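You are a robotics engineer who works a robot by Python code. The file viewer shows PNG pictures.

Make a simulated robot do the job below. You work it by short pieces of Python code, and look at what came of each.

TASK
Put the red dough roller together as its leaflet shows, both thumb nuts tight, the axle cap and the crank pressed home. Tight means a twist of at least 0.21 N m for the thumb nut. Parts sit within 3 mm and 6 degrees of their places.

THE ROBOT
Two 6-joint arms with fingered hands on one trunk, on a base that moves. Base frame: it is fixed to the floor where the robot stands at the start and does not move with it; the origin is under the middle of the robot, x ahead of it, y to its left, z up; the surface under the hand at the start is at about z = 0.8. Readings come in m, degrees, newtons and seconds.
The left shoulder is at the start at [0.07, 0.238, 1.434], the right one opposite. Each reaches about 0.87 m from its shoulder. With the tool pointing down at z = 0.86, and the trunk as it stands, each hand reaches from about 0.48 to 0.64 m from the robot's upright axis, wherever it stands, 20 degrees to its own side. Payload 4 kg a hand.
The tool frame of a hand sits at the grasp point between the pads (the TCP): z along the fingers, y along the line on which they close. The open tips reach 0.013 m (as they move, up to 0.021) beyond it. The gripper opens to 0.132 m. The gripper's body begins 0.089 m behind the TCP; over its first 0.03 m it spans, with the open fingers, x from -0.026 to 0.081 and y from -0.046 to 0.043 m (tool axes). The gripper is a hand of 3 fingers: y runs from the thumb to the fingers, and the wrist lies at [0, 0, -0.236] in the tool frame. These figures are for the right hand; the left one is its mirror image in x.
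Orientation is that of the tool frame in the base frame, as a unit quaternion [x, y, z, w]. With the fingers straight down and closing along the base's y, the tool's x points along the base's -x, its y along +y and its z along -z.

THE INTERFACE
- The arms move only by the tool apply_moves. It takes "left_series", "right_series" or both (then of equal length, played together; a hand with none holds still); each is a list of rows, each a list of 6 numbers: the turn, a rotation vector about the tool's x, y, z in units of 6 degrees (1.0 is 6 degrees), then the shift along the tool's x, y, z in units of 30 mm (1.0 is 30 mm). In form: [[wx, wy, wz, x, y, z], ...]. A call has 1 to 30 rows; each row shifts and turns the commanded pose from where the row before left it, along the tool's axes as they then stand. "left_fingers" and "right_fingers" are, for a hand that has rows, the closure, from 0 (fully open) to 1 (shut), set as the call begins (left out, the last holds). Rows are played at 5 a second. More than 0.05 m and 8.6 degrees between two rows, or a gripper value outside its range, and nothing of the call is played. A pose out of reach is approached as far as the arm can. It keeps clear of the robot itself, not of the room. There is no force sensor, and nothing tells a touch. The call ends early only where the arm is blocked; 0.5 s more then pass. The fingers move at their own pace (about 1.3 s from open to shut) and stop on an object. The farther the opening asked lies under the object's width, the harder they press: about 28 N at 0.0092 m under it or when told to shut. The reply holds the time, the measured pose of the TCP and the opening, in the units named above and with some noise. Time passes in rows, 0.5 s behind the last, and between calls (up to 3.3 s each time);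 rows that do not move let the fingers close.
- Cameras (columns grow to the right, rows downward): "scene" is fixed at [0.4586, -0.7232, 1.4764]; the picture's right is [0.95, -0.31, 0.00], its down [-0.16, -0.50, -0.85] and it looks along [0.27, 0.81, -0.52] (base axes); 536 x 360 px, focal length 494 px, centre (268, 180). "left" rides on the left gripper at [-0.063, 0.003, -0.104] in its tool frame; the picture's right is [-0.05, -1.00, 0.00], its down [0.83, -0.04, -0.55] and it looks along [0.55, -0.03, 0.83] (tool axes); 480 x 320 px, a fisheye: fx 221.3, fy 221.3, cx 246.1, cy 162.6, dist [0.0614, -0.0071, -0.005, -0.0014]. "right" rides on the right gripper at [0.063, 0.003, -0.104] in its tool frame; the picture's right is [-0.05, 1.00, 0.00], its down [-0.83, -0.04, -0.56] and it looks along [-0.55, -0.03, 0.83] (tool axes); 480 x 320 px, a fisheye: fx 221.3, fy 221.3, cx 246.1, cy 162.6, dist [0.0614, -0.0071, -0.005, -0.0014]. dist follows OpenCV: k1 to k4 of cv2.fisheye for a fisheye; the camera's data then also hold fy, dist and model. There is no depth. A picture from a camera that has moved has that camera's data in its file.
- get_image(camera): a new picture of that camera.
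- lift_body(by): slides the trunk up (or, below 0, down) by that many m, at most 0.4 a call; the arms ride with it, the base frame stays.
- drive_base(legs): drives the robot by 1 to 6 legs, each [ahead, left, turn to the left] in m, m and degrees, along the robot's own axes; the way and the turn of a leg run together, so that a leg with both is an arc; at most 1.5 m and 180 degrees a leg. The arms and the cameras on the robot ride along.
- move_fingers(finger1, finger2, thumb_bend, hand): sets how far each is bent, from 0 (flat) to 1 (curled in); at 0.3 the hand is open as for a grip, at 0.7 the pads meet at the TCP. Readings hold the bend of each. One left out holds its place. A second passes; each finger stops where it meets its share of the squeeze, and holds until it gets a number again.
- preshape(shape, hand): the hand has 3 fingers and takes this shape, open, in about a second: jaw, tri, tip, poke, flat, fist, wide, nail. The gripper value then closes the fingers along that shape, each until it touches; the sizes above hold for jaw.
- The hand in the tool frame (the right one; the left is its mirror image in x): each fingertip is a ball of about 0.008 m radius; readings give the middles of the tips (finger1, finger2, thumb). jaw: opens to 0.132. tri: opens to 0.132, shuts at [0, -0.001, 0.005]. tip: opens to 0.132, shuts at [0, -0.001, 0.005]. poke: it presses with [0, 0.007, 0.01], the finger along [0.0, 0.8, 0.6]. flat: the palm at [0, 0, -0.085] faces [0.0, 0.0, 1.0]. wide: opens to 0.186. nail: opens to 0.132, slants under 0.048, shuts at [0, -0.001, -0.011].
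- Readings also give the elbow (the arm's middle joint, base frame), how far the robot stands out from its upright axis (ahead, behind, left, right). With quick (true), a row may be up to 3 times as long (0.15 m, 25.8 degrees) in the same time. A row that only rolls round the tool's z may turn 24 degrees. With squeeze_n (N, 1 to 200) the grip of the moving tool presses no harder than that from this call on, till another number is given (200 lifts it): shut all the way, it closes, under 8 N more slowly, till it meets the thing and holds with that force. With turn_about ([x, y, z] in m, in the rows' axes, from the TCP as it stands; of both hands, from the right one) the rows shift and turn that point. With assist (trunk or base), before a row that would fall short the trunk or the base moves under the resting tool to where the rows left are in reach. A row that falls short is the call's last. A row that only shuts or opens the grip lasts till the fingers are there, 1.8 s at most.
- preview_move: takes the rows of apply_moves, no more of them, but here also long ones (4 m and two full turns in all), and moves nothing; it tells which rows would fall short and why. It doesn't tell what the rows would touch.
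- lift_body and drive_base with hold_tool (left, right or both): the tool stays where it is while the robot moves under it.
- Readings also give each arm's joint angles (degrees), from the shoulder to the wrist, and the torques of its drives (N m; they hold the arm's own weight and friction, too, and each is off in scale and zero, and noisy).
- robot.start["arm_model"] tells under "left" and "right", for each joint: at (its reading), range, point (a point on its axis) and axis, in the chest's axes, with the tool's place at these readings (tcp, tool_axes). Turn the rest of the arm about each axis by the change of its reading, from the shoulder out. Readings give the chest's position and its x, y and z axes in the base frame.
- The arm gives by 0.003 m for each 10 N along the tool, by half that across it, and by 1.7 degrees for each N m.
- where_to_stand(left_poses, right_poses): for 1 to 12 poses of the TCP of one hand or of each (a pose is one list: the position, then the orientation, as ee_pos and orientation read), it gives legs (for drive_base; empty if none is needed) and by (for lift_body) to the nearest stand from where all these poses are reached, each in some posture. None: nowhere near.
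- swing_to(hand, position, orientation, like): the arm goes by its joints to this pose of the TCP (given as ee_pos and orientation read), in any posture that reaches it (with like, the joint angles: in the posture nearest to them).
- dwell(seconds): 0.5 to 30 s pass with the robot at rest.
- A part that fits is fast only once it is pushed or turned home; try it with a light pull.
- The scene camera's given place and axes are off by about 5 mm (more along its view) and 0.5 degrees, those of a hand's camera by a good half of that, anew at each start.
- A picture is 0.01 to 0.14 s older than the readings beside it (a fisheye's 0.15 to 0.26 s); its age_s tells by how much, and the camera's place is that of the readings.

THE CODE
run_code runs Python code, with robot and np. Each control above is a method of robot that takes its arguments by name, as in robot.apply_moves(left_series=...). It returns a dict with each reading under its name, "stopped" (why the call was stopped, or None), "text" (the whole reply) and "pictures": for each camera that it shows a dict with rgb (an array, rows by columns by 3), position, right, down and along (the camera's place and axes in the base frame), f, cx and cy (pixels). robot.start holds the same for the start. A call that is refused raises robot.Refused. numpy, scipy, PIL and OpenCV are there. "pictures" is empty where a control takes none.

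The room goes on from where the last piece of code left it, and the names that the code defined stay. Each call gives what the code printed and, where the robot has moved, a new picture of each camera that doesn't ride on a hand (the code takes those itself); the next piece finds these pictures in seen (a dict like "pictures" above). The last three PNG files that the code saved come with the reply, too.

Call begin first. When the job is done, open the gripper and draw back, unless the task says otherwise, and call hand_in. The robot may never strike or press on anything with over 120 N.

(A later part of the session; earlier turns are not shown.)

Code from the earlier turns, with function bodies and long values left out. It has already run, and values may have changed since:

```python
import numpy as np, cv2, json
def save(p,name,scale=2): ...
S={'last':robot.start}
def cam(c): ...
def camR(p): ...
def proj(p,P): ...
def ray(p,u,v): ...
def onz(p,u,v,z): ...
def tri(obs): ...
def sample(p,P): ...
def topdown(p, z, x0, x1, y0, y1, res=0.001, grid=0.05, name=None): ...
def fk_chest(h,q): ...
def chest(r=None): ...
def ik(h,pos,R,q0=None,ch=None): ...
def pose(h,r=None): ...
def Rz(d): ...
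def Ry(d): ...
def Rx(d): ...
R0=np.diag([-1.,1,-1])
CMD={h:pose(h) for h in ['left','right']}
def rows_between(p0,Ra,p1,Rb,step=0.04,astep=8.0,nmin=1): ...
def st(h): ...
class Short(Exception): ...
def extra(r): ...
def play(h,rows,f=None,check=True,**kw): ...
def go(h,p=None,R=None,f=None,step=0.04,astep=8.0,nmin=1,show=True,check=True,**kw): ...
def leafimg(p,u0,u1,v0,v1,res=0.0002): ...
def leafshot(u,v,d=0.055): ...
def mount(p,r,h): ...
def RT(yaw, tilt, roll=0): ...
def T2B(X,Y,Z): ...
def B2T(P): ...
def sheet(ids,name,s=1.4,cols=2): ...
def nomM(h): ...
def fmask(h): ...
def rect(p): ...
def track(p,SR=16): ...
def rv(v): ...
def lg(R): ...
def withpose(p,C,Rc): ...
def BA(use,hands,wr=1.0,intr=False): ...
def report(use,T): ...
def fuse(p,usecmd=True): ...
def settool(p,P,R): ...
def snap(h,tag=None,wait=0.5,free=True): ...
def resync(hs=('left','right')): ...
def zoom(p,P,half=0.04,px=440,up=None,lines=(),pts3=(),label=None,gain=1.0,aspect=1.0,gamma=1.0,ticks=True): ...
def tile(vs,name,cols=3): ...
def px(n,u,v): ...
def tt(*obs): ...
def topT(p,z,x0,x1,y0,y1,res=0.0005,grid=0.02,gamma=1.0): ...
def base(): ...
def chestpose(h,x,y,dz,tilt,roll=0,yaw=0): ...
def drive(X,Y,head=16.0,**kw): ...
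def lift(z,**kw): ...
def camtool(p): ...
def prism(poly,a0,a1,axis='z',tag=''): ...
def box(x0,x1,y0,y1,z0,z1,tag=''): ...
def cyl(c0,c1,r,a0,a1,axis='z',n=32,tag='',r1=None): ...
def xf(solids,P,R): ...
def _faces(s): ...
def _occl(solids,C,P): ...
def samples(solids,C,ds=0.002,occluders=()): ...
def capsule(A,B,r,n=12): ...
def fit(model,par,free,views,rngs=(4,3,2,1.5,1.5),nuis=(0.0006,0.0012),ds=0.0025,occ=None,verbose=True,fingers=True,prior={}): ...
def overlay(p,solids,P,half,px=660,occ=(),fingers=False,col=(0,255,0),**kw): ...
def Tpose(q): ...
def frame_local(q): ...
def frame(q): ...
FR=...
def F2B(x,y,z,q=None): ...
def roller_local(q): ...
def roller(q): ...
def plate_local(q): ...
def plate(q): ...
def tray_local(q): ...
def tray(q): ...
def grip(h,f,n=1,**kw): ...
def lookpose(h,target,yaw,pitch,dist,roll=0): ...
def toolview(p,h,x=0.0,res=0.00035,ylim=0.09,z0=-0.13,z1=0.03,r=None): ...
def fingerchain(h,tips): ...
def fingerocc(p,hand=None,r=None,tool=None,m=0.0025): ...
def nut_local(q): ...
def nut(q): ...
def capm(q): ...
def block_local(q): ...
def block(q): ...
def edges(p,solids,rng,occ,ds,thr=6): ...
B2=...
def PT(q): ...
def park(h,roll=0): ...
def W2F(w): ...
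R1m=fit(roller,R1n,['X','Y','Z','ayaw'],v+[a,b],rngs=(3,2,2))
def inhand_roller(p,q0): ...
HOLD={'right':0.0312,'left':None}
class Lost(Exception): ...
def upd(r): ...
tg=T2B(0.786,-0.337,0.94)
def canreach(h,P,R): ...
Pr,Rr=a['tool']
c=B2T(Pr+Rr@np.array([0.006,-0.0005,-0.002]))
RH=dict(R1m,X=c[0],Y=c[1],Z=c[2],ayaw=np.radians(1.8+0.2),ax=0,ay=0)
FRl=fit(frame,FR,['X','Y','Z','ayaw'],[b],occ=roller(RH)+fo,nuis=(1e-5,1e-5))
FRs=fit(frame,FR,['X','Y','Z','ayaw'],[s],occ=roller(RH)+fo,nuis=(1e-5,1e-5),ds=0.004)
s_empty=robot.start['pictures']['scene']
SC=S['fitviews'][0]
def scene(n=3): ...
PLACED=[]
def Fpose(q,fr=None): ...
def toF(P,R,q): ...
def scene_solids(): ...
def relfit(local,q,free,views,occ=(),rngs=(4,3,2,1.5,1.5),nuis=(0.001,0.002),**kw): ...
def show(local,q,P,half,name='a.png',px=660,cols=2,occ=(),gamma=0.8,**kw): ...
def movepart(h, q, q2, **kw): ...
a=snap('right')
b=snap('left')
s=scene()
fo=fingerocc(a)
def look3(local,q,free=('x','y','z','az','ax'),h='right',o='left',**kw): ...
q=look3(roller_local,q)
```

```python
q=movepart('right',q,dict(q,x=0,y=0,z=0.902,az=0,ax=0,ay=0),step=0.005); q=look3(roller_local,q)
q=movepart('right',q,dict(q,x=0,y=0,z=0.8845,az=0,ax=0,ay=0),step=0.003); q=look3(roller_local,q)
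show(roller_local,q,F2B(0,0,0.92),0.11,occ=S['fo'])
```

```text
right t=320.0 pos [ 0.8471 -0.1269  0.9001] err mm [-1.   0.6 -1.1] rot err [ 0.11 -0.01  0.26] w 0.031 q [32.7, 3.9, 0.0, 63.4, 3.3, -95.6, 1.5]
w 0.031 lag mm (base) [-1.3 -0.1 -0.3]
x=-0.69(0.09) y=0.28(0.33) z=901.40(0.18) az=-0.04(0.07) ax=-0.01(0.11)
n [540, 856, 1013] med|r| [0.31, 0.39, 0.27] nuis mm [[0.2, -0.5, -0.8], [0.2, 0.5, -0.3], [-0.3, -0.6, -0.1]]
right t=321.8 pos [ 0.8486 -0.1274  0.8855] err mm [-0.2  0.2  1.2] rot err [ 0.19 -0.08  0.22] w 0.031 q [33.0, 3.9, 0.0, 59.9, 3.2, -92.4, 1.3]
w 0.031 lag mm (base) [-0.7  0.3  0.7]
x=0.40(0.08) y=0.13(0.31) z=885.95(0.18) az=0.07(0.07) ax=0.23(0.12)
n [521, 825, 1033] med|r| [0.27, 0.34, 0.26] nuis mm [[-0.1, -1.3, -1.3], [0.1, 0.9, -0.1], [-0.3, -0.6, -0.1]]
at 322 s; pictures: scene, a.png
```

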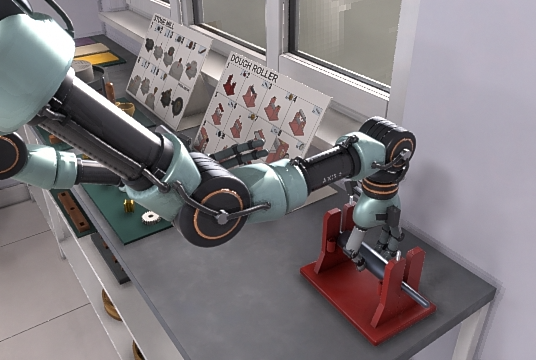

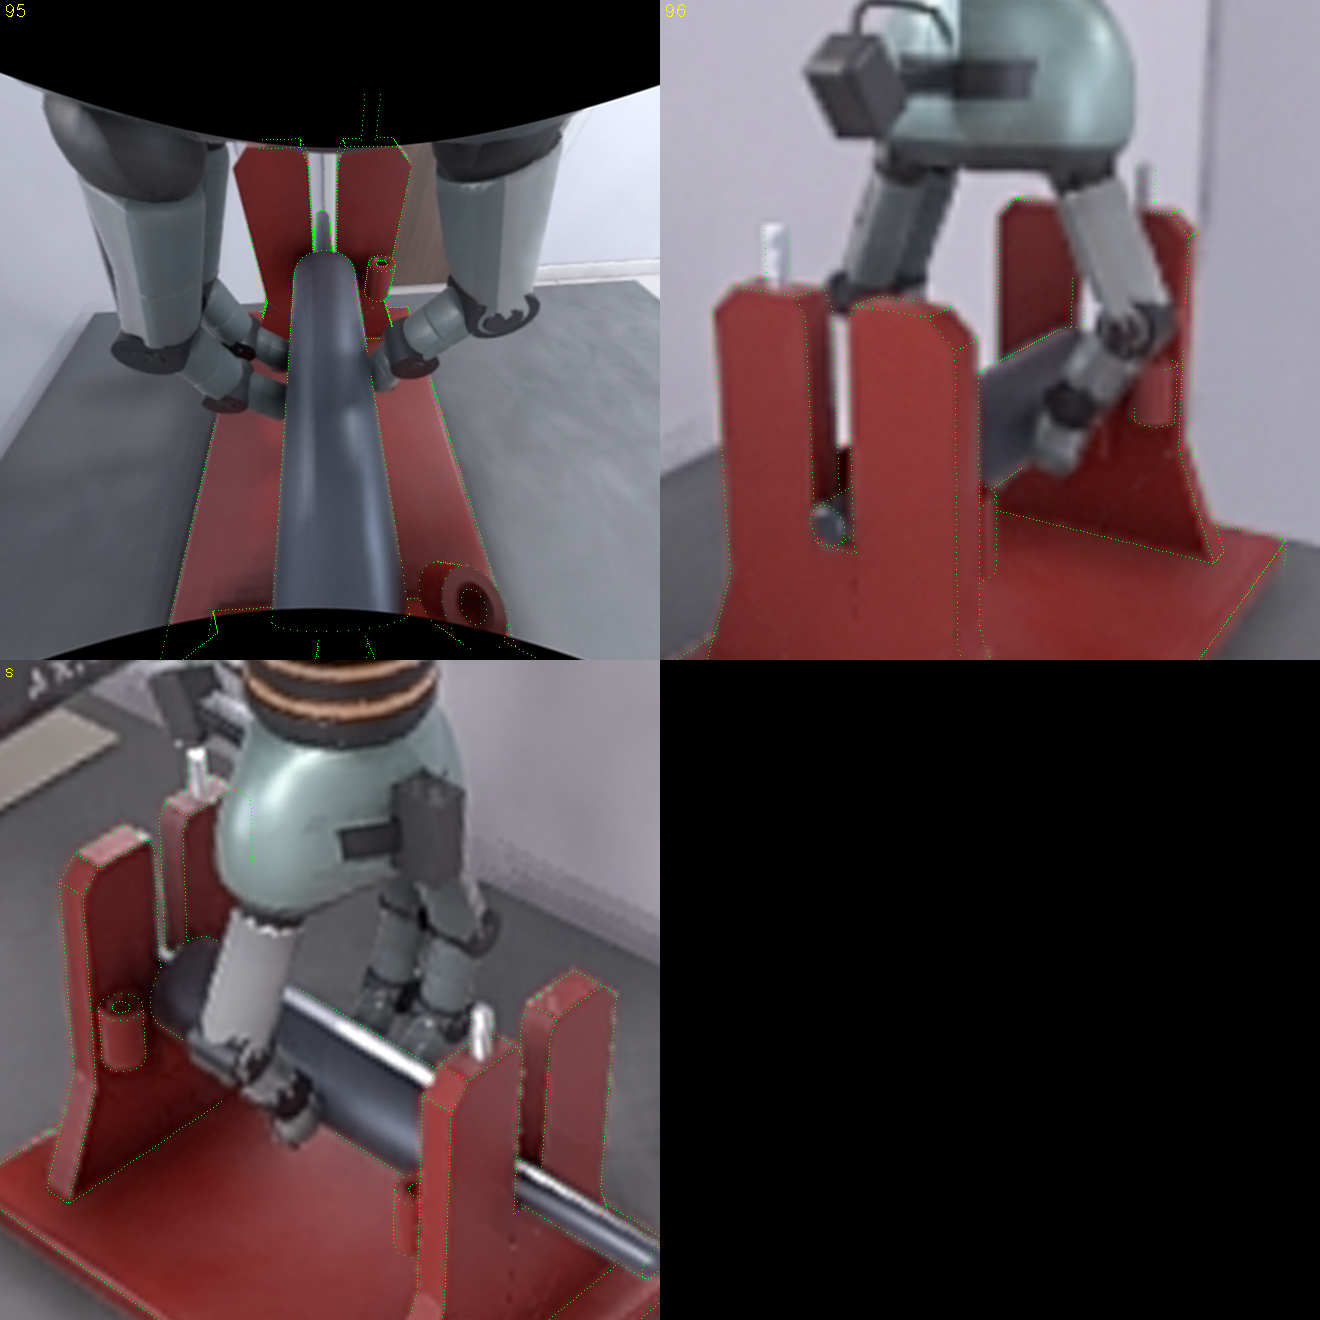

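```python
q=movepart('right',q,dict(q,x=0,z=0.8845),step=0.002)
HOLD['right']=None; grip('right',W2F(0.055),2)
go('right',CMD['right'][0]+[0,0,0.11],step=0.02)
q=look3(roller_local,dict(q,z=0.8845,ax=0,az=0))
show(roller_local,q,F2B(0,0,0.90),0.11,occ=S['fo'])
RQ1=q
```

```text
right t=322.7 pos [ 0.8486 -0.1274  0.8853] err mm [0.2 0.3 2.4] rot err [ 0.28 -0.15  0.22] w 0.031 q [33.0, 3.9, 0.0, 59.8, 3.2, -92.2, 1.3]
right t=326.1 pos [ 0.8479 -0.1278  0.9924] err mm [-0.5 -0.1 -0.5] rot err [ 0.19 -0.08  0.22] w 0.0543 q [35.5, 4.5, 0.0, 75.5, 3.9, -110.5, 2.1]
w 0.0543 lag mm (base) [-0.5  0.3  0.4]
x=-0.89(0.10) y=-0.18(0.17) z=885.31(0.19) az=0.19(0.09) ax=0.13(0.14)
n [815, 967, 1051] med|r| [0.26, 0.32, 0.26] nuis mm [[0.0, -0.6, 0.2], [-0.7, 0.6, -0.4], [-0.5, -0.7, -0.1]]
at 327 s; pictures: scene, a.png
```

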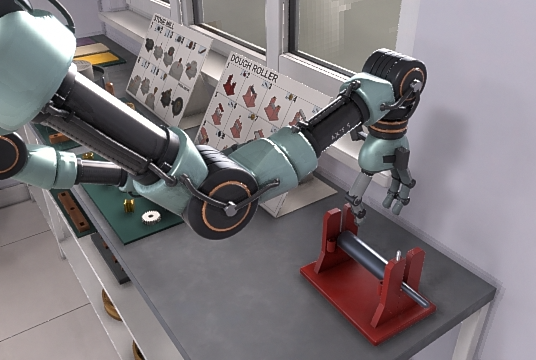

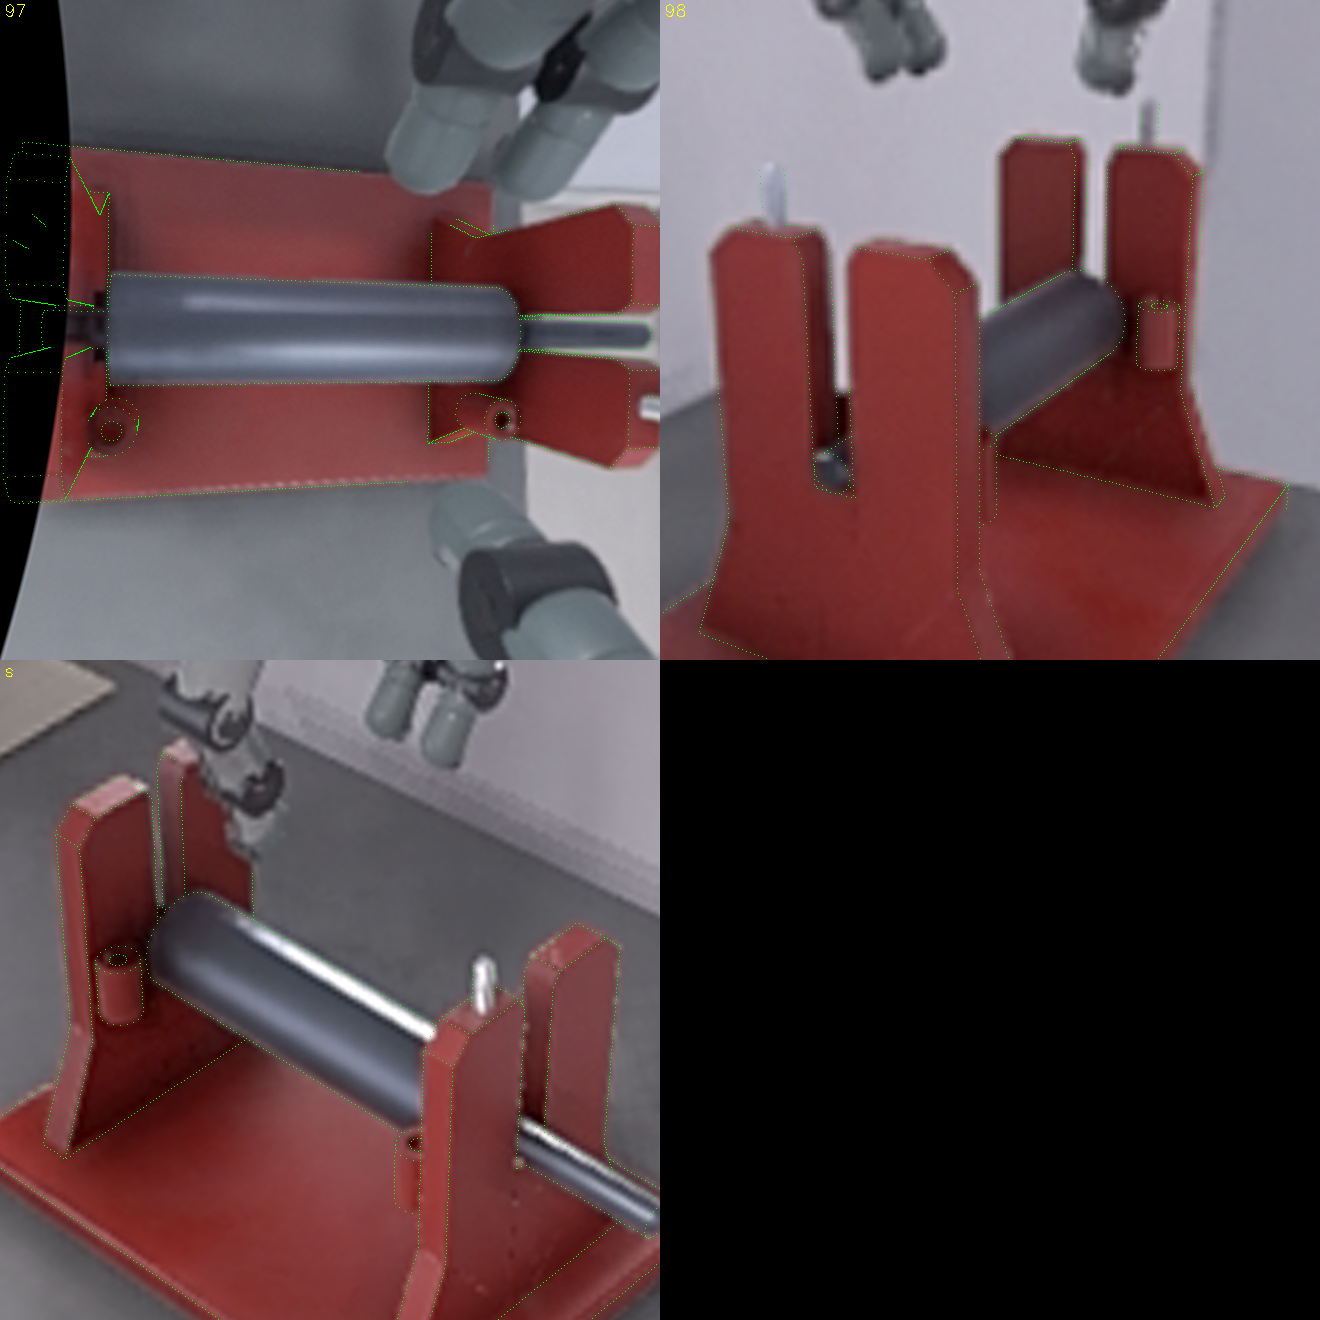

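```python
RQ1.update(z=0.8853,az=0,ax=0,x=-0.0004); PLACED.append((roller_local,RQ1))
def left_out():
    go('left',T2B(0.72,0.02,1.12),RT(-35,80,0),show=False); park('left',0)
left_out()
go('right',CMD['right'][0]+[0,0,0.04],RT(16,15,90),show=False); park('right',30)
drive(-0.03,0.41,16); lift(1.335)
grip('right',0.0)
Pb=PT(B2); v=[]
for dP,R in [((0.0,0,0.085),RT(16,10,40)),((0,0,0.05),RT(16,5,120)),((0.03,0,0.05),RT(16,25,190)),((0,0,0.05),RT(16,5,30)),((0,0,0.04),Rz(15+62)@R0)]:
    go('right',Pb+T2B(*dP),R,show=False); v.append(snap('right'))
B2n=fit(block,dict(B2,fw=0.011,yo=0.01,yi=0.007,h=0.0265,Z=0.833),['X','Y','Z','ayaw'],v,ds=0.0015,rngs=(4,3,2,1.5))
tile([overlay(p,block(B2n),PT(B2n)-[0,0,0.012],0.025,440,gamma=0.7) for p in S['fitviews']],'a.png',3)
```

```text
left t=330.1 pos [0.6583 0.3889 1.1696] err mm [-2.2 -2.4  1. ] rot err [-0.06  0.17  0.31] w 0.1319 q [18.6, 15.2, 0.0, 128.1, 14.3, -103.4, 99.7]
right t=333.9 pos [ 0.8234 -0.1455  1.1693] err mm [ 1.1 -0.7  1.1] rot err [ 0.07 -0.04  0.05] w 0.0543 q [18.7, 16.2, 0.0, 127.4, 15.1, -102.7, -49.8]
[]
base T [-0.0277  0.4068  0.    ] 15.8 stands [0.599, 0.256, 0.379, 0.391] t 337.5
[] [-0.1296, 0.389, 1.3336]
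X=507.66(0.30) Y=162.68(0.30) Z=832.67(0.56) ayaw=61.91(0.28)
n [175, 204, 177, 154, 193] med|r| [0.21, 0.5, 0.3, 0.39, 0.36] nuis mm [[-0.2, -1.0, -0.1], [-0.1, 0.3, 0.1], [0.5, 0.6, 0.1], [0.0, -0.1, -0.1], [-0.2, 0.1, -0.0]]
at 356 s; pictures: scene, a.png
```

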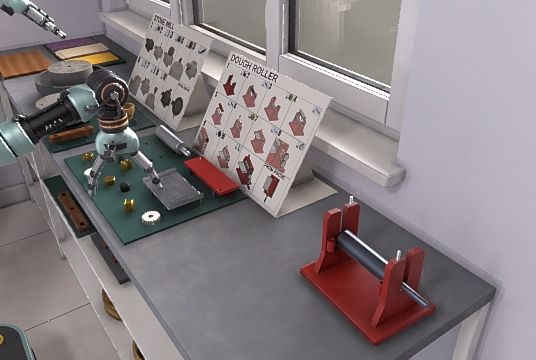

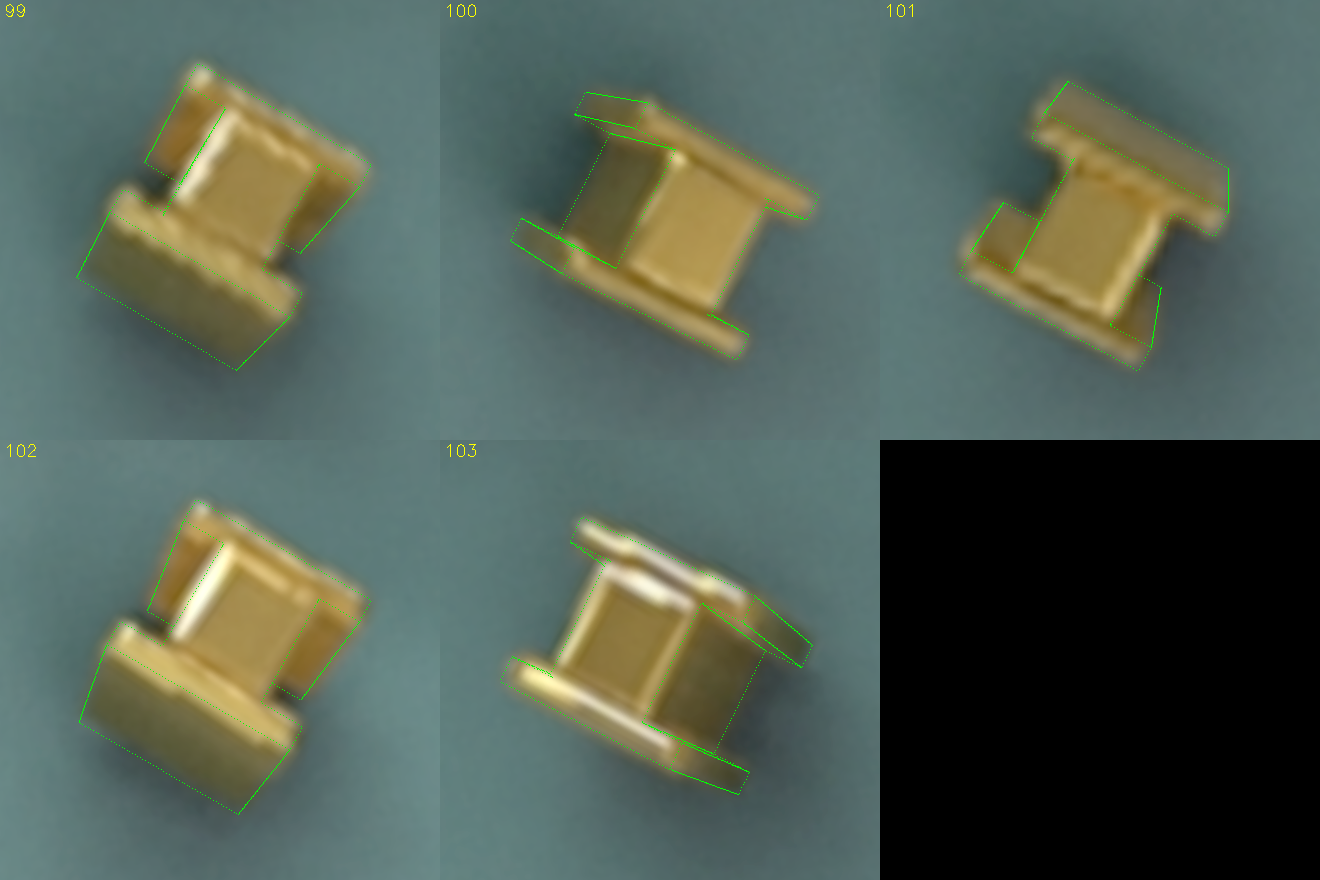

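```python
Pq,Rq=Tpose(B2n); GP=Pq+[0,0,-0.0045]; GR=Rq@R0
go('right',GP+[0,0,0.03],GR,f=W2F(0.034),nmin=4); a=snap('right'); print(S['last']['right_fingertips'])
go('right',GP,GR,step=0.008); b=snap('right')
def intool(model,q0,p,free=('X','Y','Z','ayaw'),**kw):
    q=fit(model,q0,list(free),[p],nuis=(1e-5,1e-5),verbose=False,**kw); P,R=p['tool']; Pq,Rq=Tpose(q); r=p['r']; h=p['hand']
    print('in tool',np.round(R.T@(Pq-P)*1000,1),'rot',np.round(np.degrees(lg(R0.T@(R.T@Rq)if False else (R@R0.T).T@Rq)),1),'w',r[h+'_gripper_width'],r[h+'_fingertips'])
    return q
intool(block,B2n,b,ds=0.0012,prior={'Z':0.0005})
r=grip('right',W2F(0.013),3); c=snap('right',free=False); qq=intool(block,B2n,c,ds=0.0012,prior={'Z':0.0005})
HOLD['right']=r['right_gripper_width']
go('right',GP+[0,0,0.02],GR,step=0.007); d=snap('right'); qq=intool(block,dict(qq,Z=qq['Z']+0.02,ax=0,ay=0),d,('X','Y','Z','ayaw','ax','ay'),ds=0.0012,prior={'Z':0.001})
tile([zoom(b,Pq-[0,0,0.01],0.035,440,gamma=0.7),zoom(c,Pq-[0,0,0.01],0.035,440,gamma=0.7),overlay(d,block(qq),PT(qq)-[0,0,0.01],0.035,440,gamma=0.7)],'a.png',3)
```

```text
right t=357.7 pos [0.4476 0.2891 0.8576] err mm [-0.7  0.6 -0.6] rot err [0.02 0.16 0.02] w 0.0722 q [21.6, 2.5, 0.0, 82.7, 2.4, -104.2, -151.3]
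[[0.0118, 0.0257, 0.0063], [-0.0122, 0.0269, 0.0065], [-0.0004, -0.0309, 0.0047]]
right t=359.4 pos [0.4476 0.2885 0.829 ] err mm [-0.7 -0.   0.8] rot err [0.02 0.16 0.02] w 0.033 q [21.1, 2.4, 0.0, 78.0, 2.3, -99.2, -151.5]
in tool [-0.2  0.9 -3.9] rot [-0.   0.   0.2] w 0.033 [[0.0122, 0.0252, 0.0044], [-0.0118, 0.0248, 0.0058], [0.0, -0.0259, 0.0035]]
in tool [-0.8 -0.5 -3.1] rot [-0.  0. -1.] w 0.016 [[0.0124, 0.0165, 0.0053], [-0.0124, 0.0164, 0.0056], [0.0001, -0.0161, 0.0043]]
right t=362.9 pos [0.4474 0.2879 0.8478] err mm [-0.9 -0.6 -0.4] rot err [ 0.   -0.    0.02] w 0.016 q [21.3, 2.4, 0.0, 81.3, 2.3, -102.6, -151.4]
in tool [-0.5 -0.3 -4.5] rot [-0.1 -0.4 -2.1] w 0.016 [[0.0124, 0.0165, 0.0053], [-0.0124, 0.0164, 0.0056], [0.0001, -0.0161, 0.0043]]
at 363 s; pictures: scene, a.png
```

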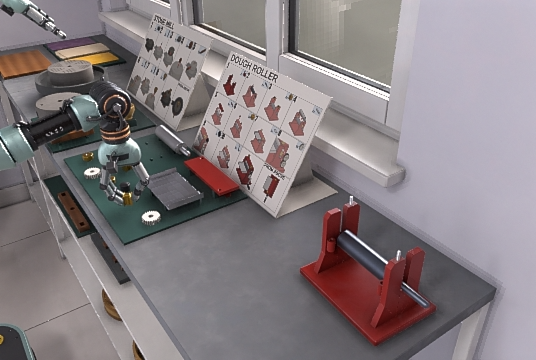

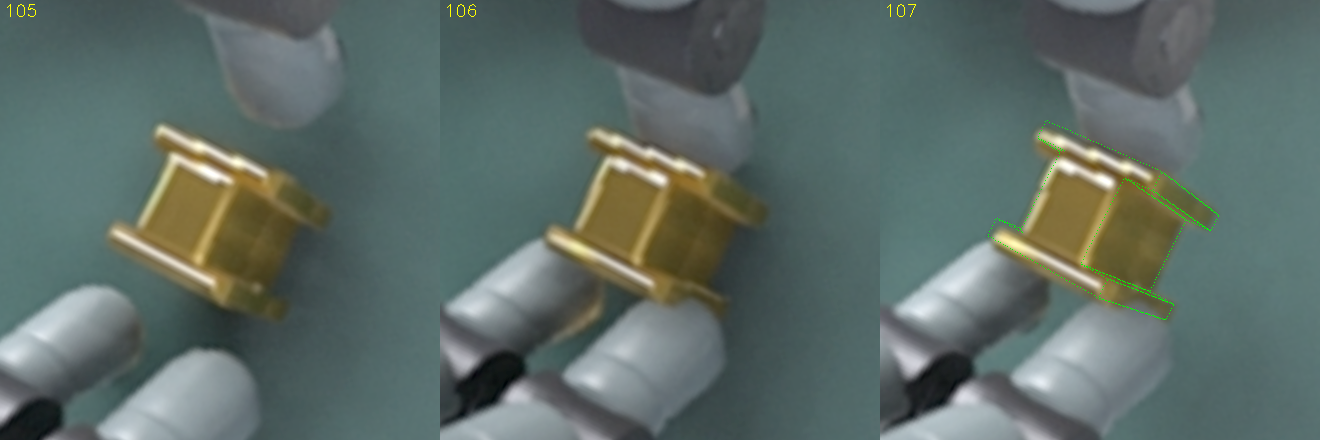

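```python
def carry(h,roll=0,x=0.60,z=1.39):
    s=1 if h=='left' else -1
    go(h,*chestpose(h,x,0.25*s,-0.375,0,roll),step=0.02)
    lift(z)
go('right',GP+[0,0,0.08],GR,step=0.015)
carry('right',0)
drive(0.175,-0.175,16)
a=snap('right'); st('right')
tile([zoom(a,a['tool'][0],0.06,660,gamma=0.7)],'a.png',1)
tg=F2B(0,-0.082,0.95)
for yaw in (-55,-45,-35):
  for pitch in (15,25):
    for d in (0.34,0.38):
      P,R=lookpose('left',tg,yaw,pitch,d,0); q,e=ik('left',P,R,[0,-9,0,69,112,-72,-36]); print(yaw,pitch,d,B2T(P),q.round(0),round(e,1))
```

```text
right t=364.9 pos [0.4481 0.2892 0.9083] err mm [-0.2  0.7  0.1] rot err [0.   0.   0.02] w 0.016 q [23.7, 2.6, 0.0, 89.0, 2.6, -112.5, -151.0]
right t=367.2 pos [0.5133 0.3085 0.9597] err mm [-0.  -0.3  1.3] rot err [ 0.26 -0.2  -0.06] w 0.016 q [38.6, 2.1, 0.0, 74.2, 2.1, -112.5, -90.4]
[] [-0.1291, 0.39, 1.3914]
[]
base T [ 0.1756 -0.1669  0.    ] 16.5 stands [0.638, 0.264, 0.381, 0.314] t 372.4
right t=372.9 pos [ 0.8581 -0.1909  1.0154] err mm [-0.5 -0.2  0.3] rot err [-0.03 -0.02  0.  ] w 0.0159 q [38.6, 2.1, 0.0, 74.2, 2.0, -112.4, -90.5]
-55 15 0.34 [ 0.7114 -0.2156  1.0152] [ 17.  -9.   0.  48. 109. -77. -36.] 0.0
-55 15 0.38 [ 0.6982 -0.1793  1.0255] [ 12.  -5.   0.  58. 110. -77. -30.] 0.0
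-55 25 0.34 [ 0.7164 -0.2294  1.0519] [ 11. -11.   0.  71.  91. -69. -15.] 0.0
-55 25 0.38 [ 0.704  -0.1953  1.0688] [  8.  -8.   0.  79.  93. -71. -10.] 0.0
-45 15 0.34 [ 0.6771 -0.2315  1.0152] [  3. -14.   0.  65. 108. -67. -37.] 0.0
-45 15 0.38 [ 0.6577 -0.198   1.0255] [ -3. -11.   0.  74. 108. -68. -33.] 0.0
-45 25 0.34 [ 0.6844 -0.2441  1.0519] [ -2. -18.   0.  84.  86. -62. -17.] 0.0
-45 25 0.38 [ 0.6662 -0.2127  1.0688] [ -6. -15.   0.  93.  87. -63. -12.] 0.0
-35 15 0.34 [ 0.646  -0.253   1.0152] [ -8. -21.   0.  74. 107. -61. -46.] 0.0
-35 15 0.38 [ 0.6212 -0.2234  1.0255] [-14. -19.   0.  83. 107. -63. -41.] 0.0
-35 25 0.34 [ 0.6554 -0.2642  1.0519] [-10. -23.   0.  87.  88. -58. -26.] 20.4
-35 25 0.38 [ 0.6321 -0.2365  1.0688] [-16. -23.   0.  98.  85. -60. -20.] 14.3
at 373 s; pictures: scene, a.png
```

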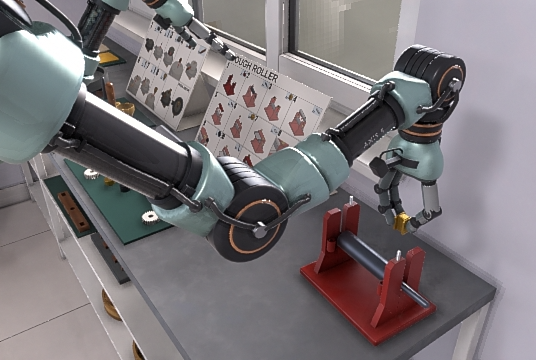

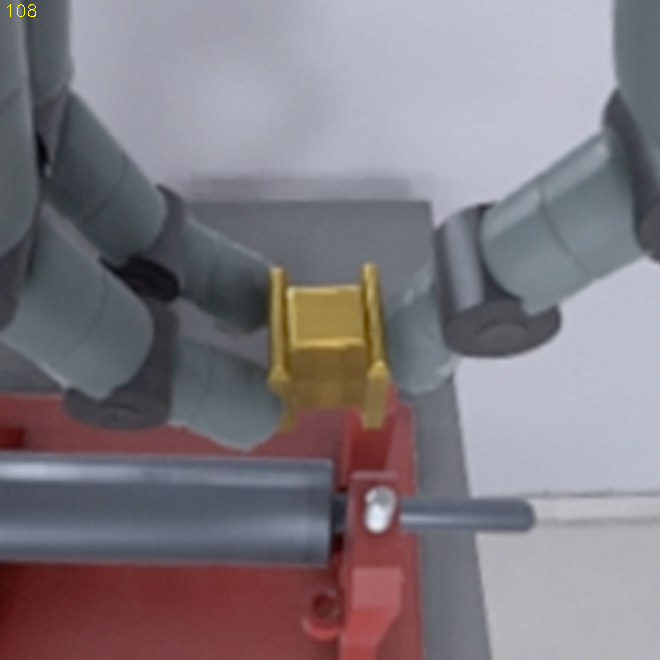

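```python
def left_in(tg,yaw=-50,pitch=15,d=0.38):
    b,a_=base(); Yb=B2T(b)[1]
    go('left',T2B(0.73,Yb+0.11,max(1.13,S['last']['chest position'][2]-0.26)),RT(-35,80,0),show=False)
    go('left',*lookpose('left',tg,yaw,pitch,d,0))
def left_out():
    b,a_=base(); Yb=B2T(b)[1]
    go('left',T2B(0.73,Yb+0.11,max(1.13,S['last']['chest position'][2]-0.26)),RT(-35,80,0),show=False); park('left',0)
left_in(tg,-50,15,0.38)
Pr,Rr=a['tool']; BK={k:B2n[k] for k in ('fw','yo','yi','ww','h')}
q=toF(Pr+Rr@np.array([-0.0005,-0.0003,-0.0042]),Rr@R0.T,BK); print(q)
q=movepart('right',q,dict(q,x=0,y=-0.0818,z=0.995,az=0,ax=0,ay=0),step=0.01)
q=movepart('right',q,dict(q,z=0.981),step=0.01)
q=look3(block_local,q,('x','y','z','az','ax','ay'),ds=0.002,prior={'ax':0.01,'ay':0.01},rngs=(3,2,1.5,1.2))
show(block_local,q,F2B(0,-0.082,0.96),0.04,occ=S['fo'])
```

```text
left t=376.4 pos [ 0.7022 -0.0078  1.0262] err mm [-0.9 -1.8  0.7] rot err [-0.24 -0.21  0.46] w 0.1319 q [3.1, -8.1, 0.0, 68.6, 109.5, -72.3, -30.7]
{'fw': 0.011, 'yo': 0.01, 'yi': 0.007, 'ww': np.float64(0.005971381326177532), 'h': 0.0265, 'x': np.float64(-0.0043303420515235745), 'y': np.float64(-0.06883045575688916), 'z': np.float64(1.0192398169379988), 'az': np.float64(0.03978636204519816), 'ax': np.float64(0.004381770573765876), 'ay': np.float64(-0.004148909362882921)}
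right t=377.5 pos [ 0.8686 -0.2038  0.991 ] err mm [ 2.7 -1.6  0.2] rot err [0.12 0.14 0.08] w 0.0159 q [38.5, 3.6, 0.0, 69.6, 3.1, -108.2, -89.1]
right t=378.4 pos [ 0.8662 -0.2026  0.9768] err mm [ 0.3 -0.4 -0. ] rot err [0.12 0.14 0.08] w 0.0159 q [37.8, 3.6, 0.0, 68.3, 3.0, -106.2, -89.1]
w 0.0159 lag mm (base) [ 0.4  0.4 -0.2]
x=-1.13(0.24) y=-82.81(0.13) z=983.44(0.32) az=0.59(0.54) ax=0.03(0.46) ay=-0.19(0.47)
n [1124, 1096, 1363] med|r| [0.27, 0.27, 0.23] nuis mm [[1.0, -1.5, -1.1], [-0.4, 1.4, 0.3], [-0.5, -0.5, 0.1]]
at 379 s; pictures: scene, a.png
```

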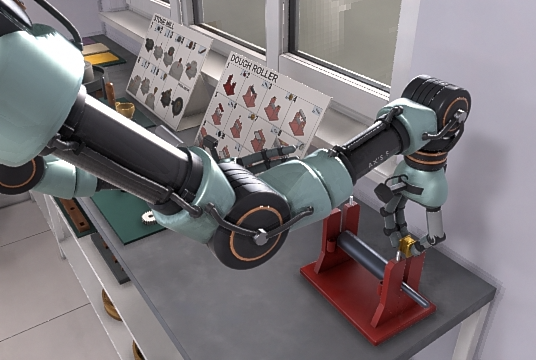

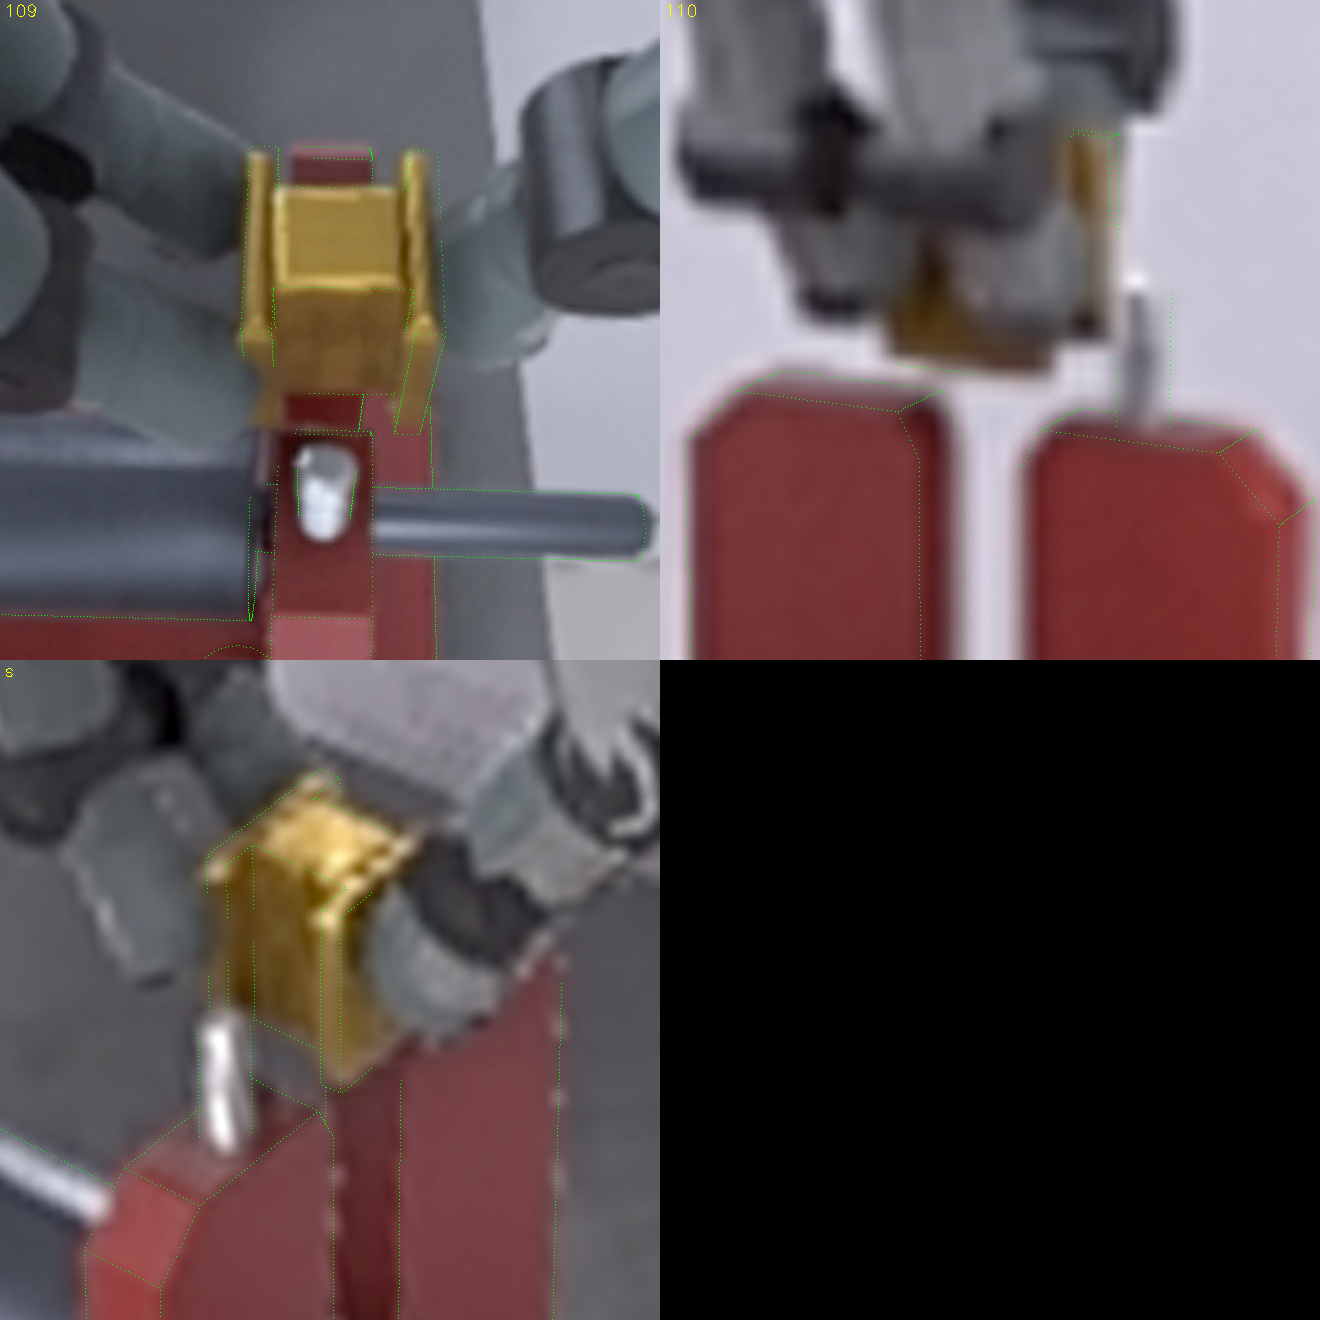

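```python
def lookb(q):
    return look3(block_local,q,('x','y','z','az','ax','ay'),ds=0.002,prior={'ax':0.01,'ay':0.01},rngs=(3,2,1.5,1.2))
q.update(x=-0.0007,z=0.9825,az=0.005,ax=0,ay=0)
q=movepart('right',q,dict(q,x=0,y=-0.0818,z=0.978,az=0),step=0.003); q=lookb(q)
q=movepart('right',q,dict(q,x=0,y=-0.0818,z=0.965,az=q['az']/2),step=0.002); q=lookb(q)
show(block_local,q,F2B(0,-0.082,0.95),0.04,occ=S['fo'])
```

```text
right t=379.8 pos [ 0.8667 -0.2015  0.9728] err mm [ 0.3 -0.4  0.5] rot err [ 0.12  0.14 -0.2 ] w 0.0157 q [38.0, 3.5, 0.0, 67.2, 3.0, -105.3, -88.6]
w 0.0157 lag mm (base) [ 0.5 -0.3  0.4]
x=0.23(0.24) y=-82.50(0.12) z=979.41(0.34) az=-0.26(0.49) ax=0.09(0.48) ay=-0.05(0.48)
n [1143, 1060, 1364] med|r| [0.25, 0.27, 0.23] nuis mm [[1.4, -1.2, -0.7], [-0.5, 1.5, 0.4], [-0.5, -0.5, -0.0]]
right t=382.8 pos [ 0.8662 -0.2003  0.9591] err mm [0.2 0.2 1.2] rot err [ 0.12  0.14 -0.34] w 0.0166 q [37.4, 3.2, 0.0, 65.6, 2.6, -103.1, -88.6]
w 0.0166 lag mm (base) [0.9 0.  1.3]
x=-0.25(0.23) y=-81.92(0.11) z=966.28(0.32) az=-0.49(0.53) ax=0.38(0.41) ay=-0.03(0.53)
n [1119, 1051, 1316] med|r| [0.25, 0.28, 0.23] nuis mm [[1.1, -1.1, -1.1], [-0.8, 1.6, 0.4], [-0.5, -0.8, 0.0]]
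at 383 s; pictures: scene, a.png
```

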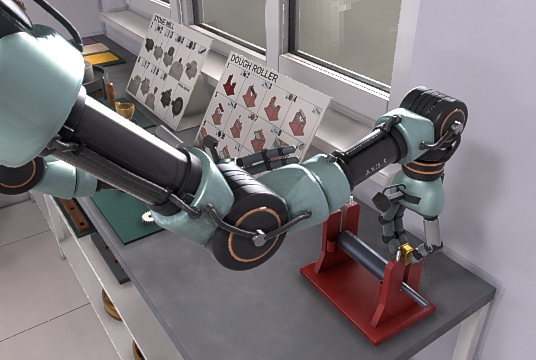

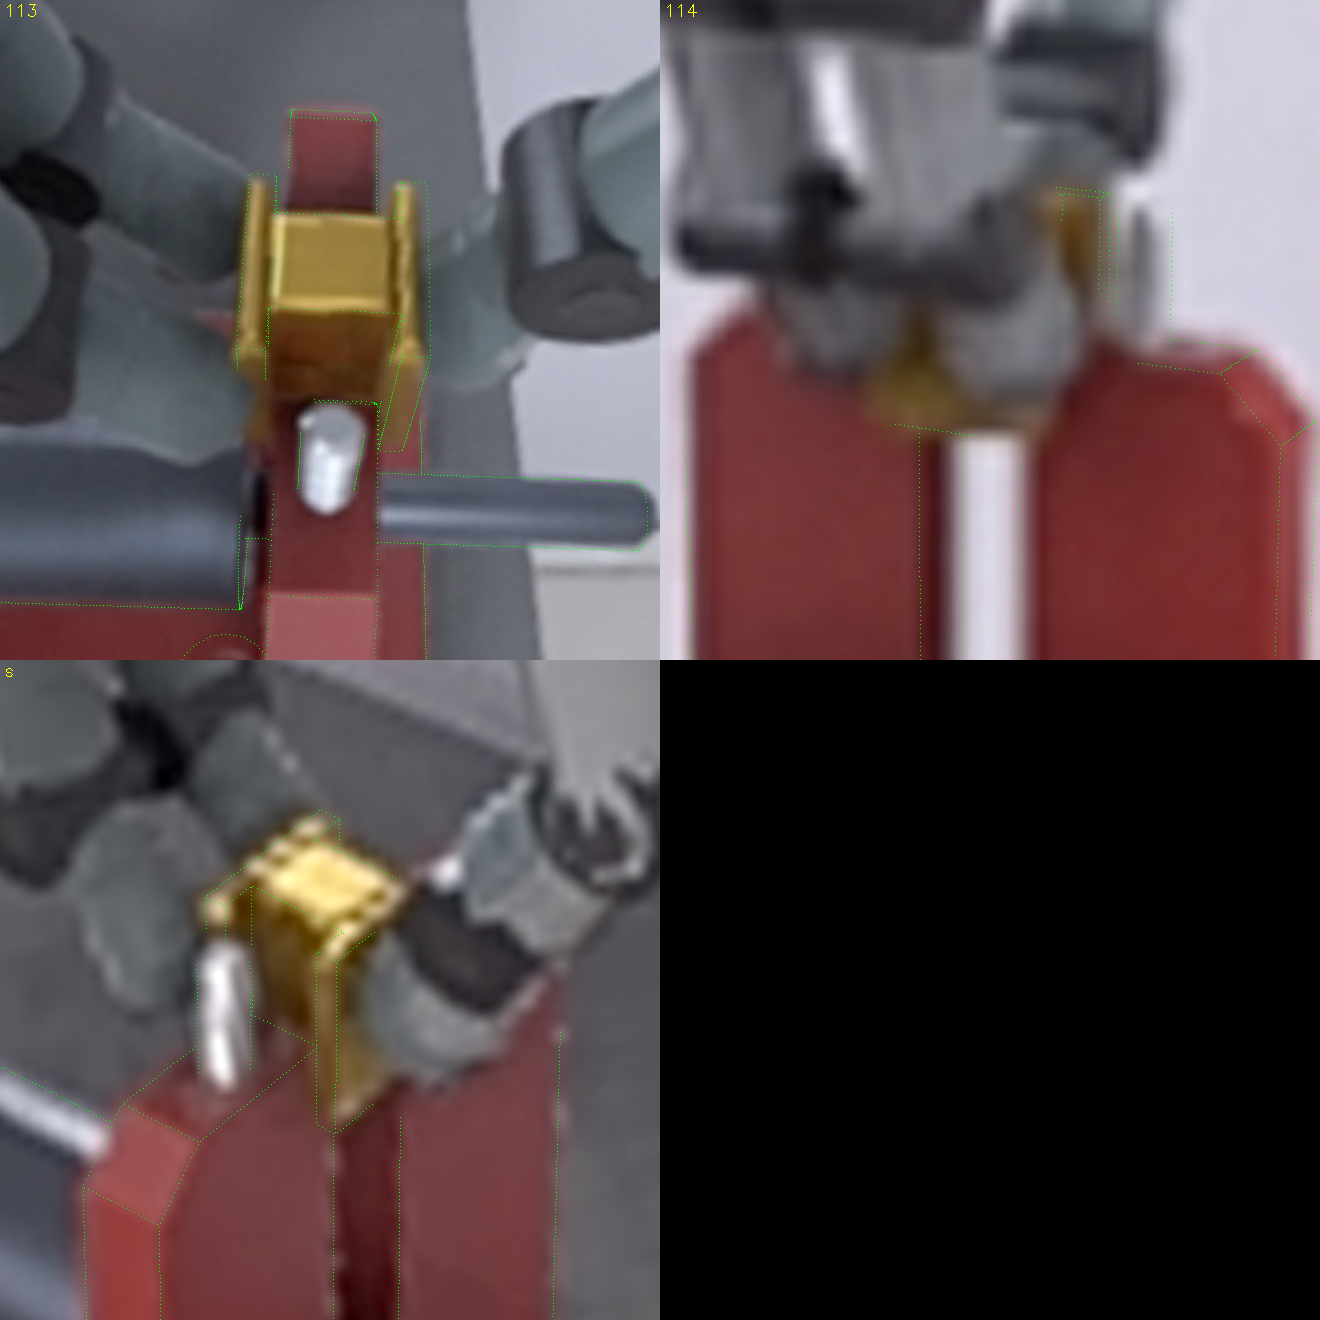

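```python
q=movepart('right',q,dict(q,x=0,y=-0.0818,z=0.945),step=0.004); q=lookb(q)
q=movepart('right',q,dict(q,x=0,y=-0.0818,z=0.9205),step=0.004); q=lookb(q)
show(block_local,q,F2B(0,-0.082,0.915),0.04,occ=S['fo'])
```

```text
right t=384.7 pos [ 0.8668 -0.2005  0.9385] err mm [ 0.6 -0.2  1.9] rot err [ 0.12  0.14 -0.34] w 0.0167 q [36.9, 3.1, 0.0, 62.6, 2.5, -99.6, -88.6]
w 0.0167 lag mm (base) [0.3 0.8 1.3]
x=-1.95(0.32) y=-83.41(0.14) z=946.95(0.44) az=-0.85(0.62) ax=0.49(0.50) ay=0.01(0.55)
n [976, 997, 1266] med|r| [0.26, 0.29, 0.22] nuis mm [[1.1, -1.9, -1.3], [-0.5, 1.7, -0.6], [-0.5, -1.0, -0.1]]
right t=387.1 pos [ 0.8676 -0.2001  0.915 ] err mm [-0.1 -1.8  4.8] rot err [0.12 0.14 0.23] w 0.017 q [37.4, 2.9, 0.0, 57.6, 2.3, -95.0, -89.2]
w 0.017 lag mm (base) [-0.5 -1.6  4.9]
x=-0.01(0.53) y=-82.13(0.14) z=922.57(0.65) az=-0.72(0.76) ax=0.53(0.55) ay=0.06(0.56)
n [874, 918, 1212] med|r| [0.28, 0.28, 0.23] nuis mm [[1.2, -1.1, -1.5], [-0.6, 1.8, 0.2], [-0.4, -0.9, -0.1]]
at 388 s; pictures: scene, a.png
```

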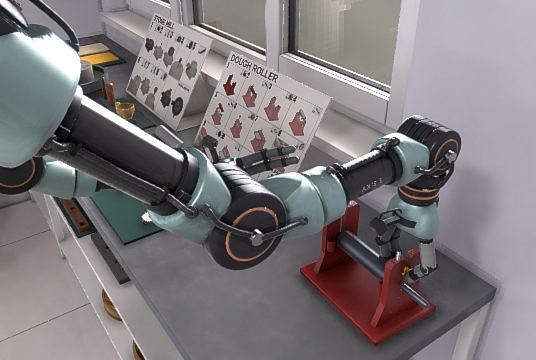

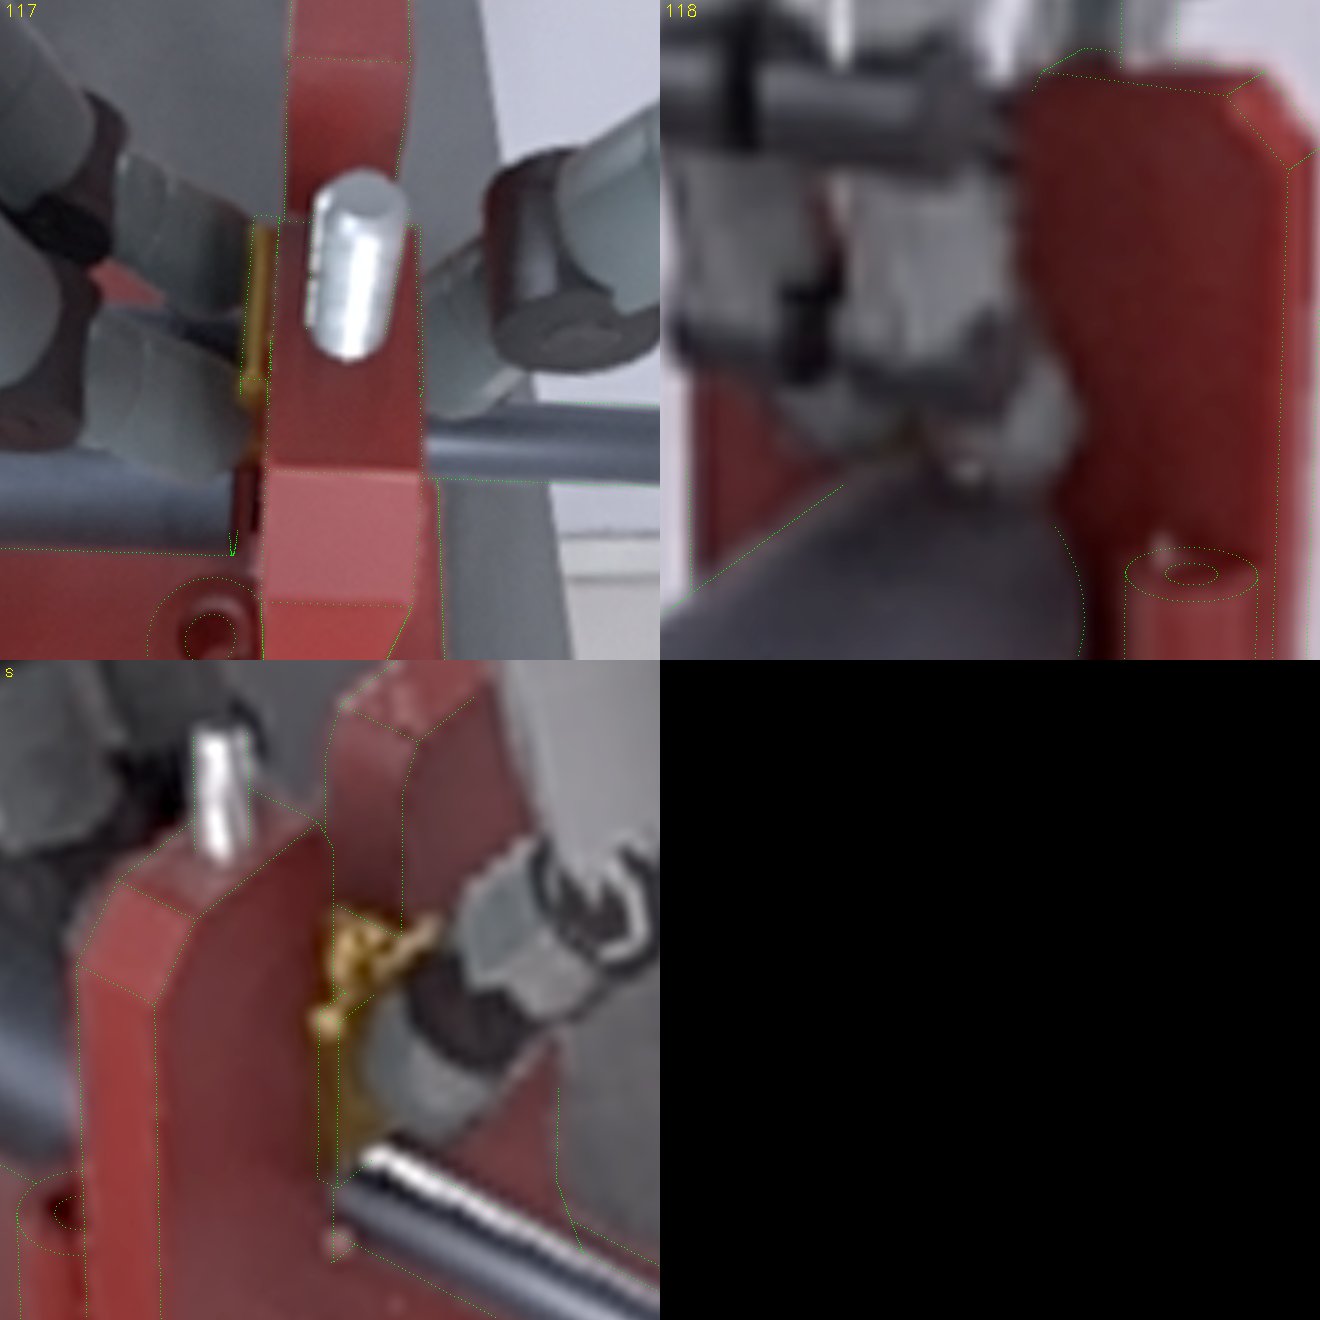

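```python
go('right',CMD['right'][0]+[0,0,0.005],nmin=2)
HOLD['right']=None; grip('right',W2F(0.036),2)
go('right',CMD['right'][0]+[0,0,0.085],step=0.015)
go('right',F2B(-0.0,-0.10,1.005),RT(14,3,70))
q=look3(block_local,dict(q,z=0.918,x=0,y=-0.0818,az=0,ax=0,ay=0),('x','y','z'),ds=0.002,rngs=(3,2,1.5,1.2))
show(block_local,q,F2B(0,-0.082,0.915),0.04,occ=S['fo'])
```

```text
right t=388.2 pos [ 0.8667 -0.2014  0.9164] err mm [-1.  -3.1  1.2] rot err [0.1  0.25 0.23] w 0.017 q [37.2, 2.9, 0.0, 58.3, 2.4, -95.6, -89.2]
right t=391.7 pos [ 0.8669 -0.1971  1.0011] err mm [-0.8  1.2  0.9] rot err [0.02 0.01 0.23] w 0.0376 q [39.3, 3.1, 0.0, 70.2, 2.6, -109.5, -88.8]
right t=393.9 pos [ 0.8711 -0.2198  1.006 ] err mm [ 0.1 -0.   1. ] rot err [ 0.13  0.12 -0.1 ] w 0.0376 q [36.9, 6.2, 0.0, 75.0, 5.4, -108.8, -19.4]
w 0.0376 lag mm (base) [0.1 0.2 1.2]
x=0.24(0.19) y=-81.96(0.19) z=918.84(0.33)
n [604, 1077, 1301] med|r| [0.28, 0.3, 0.22] nuis mm [[0.6, -1.7, -0.6], [-0.1, 3.2, 0.4], [-0.6, -1.1, -0.1]]
at 394 s; pictures: scene, a.png
```

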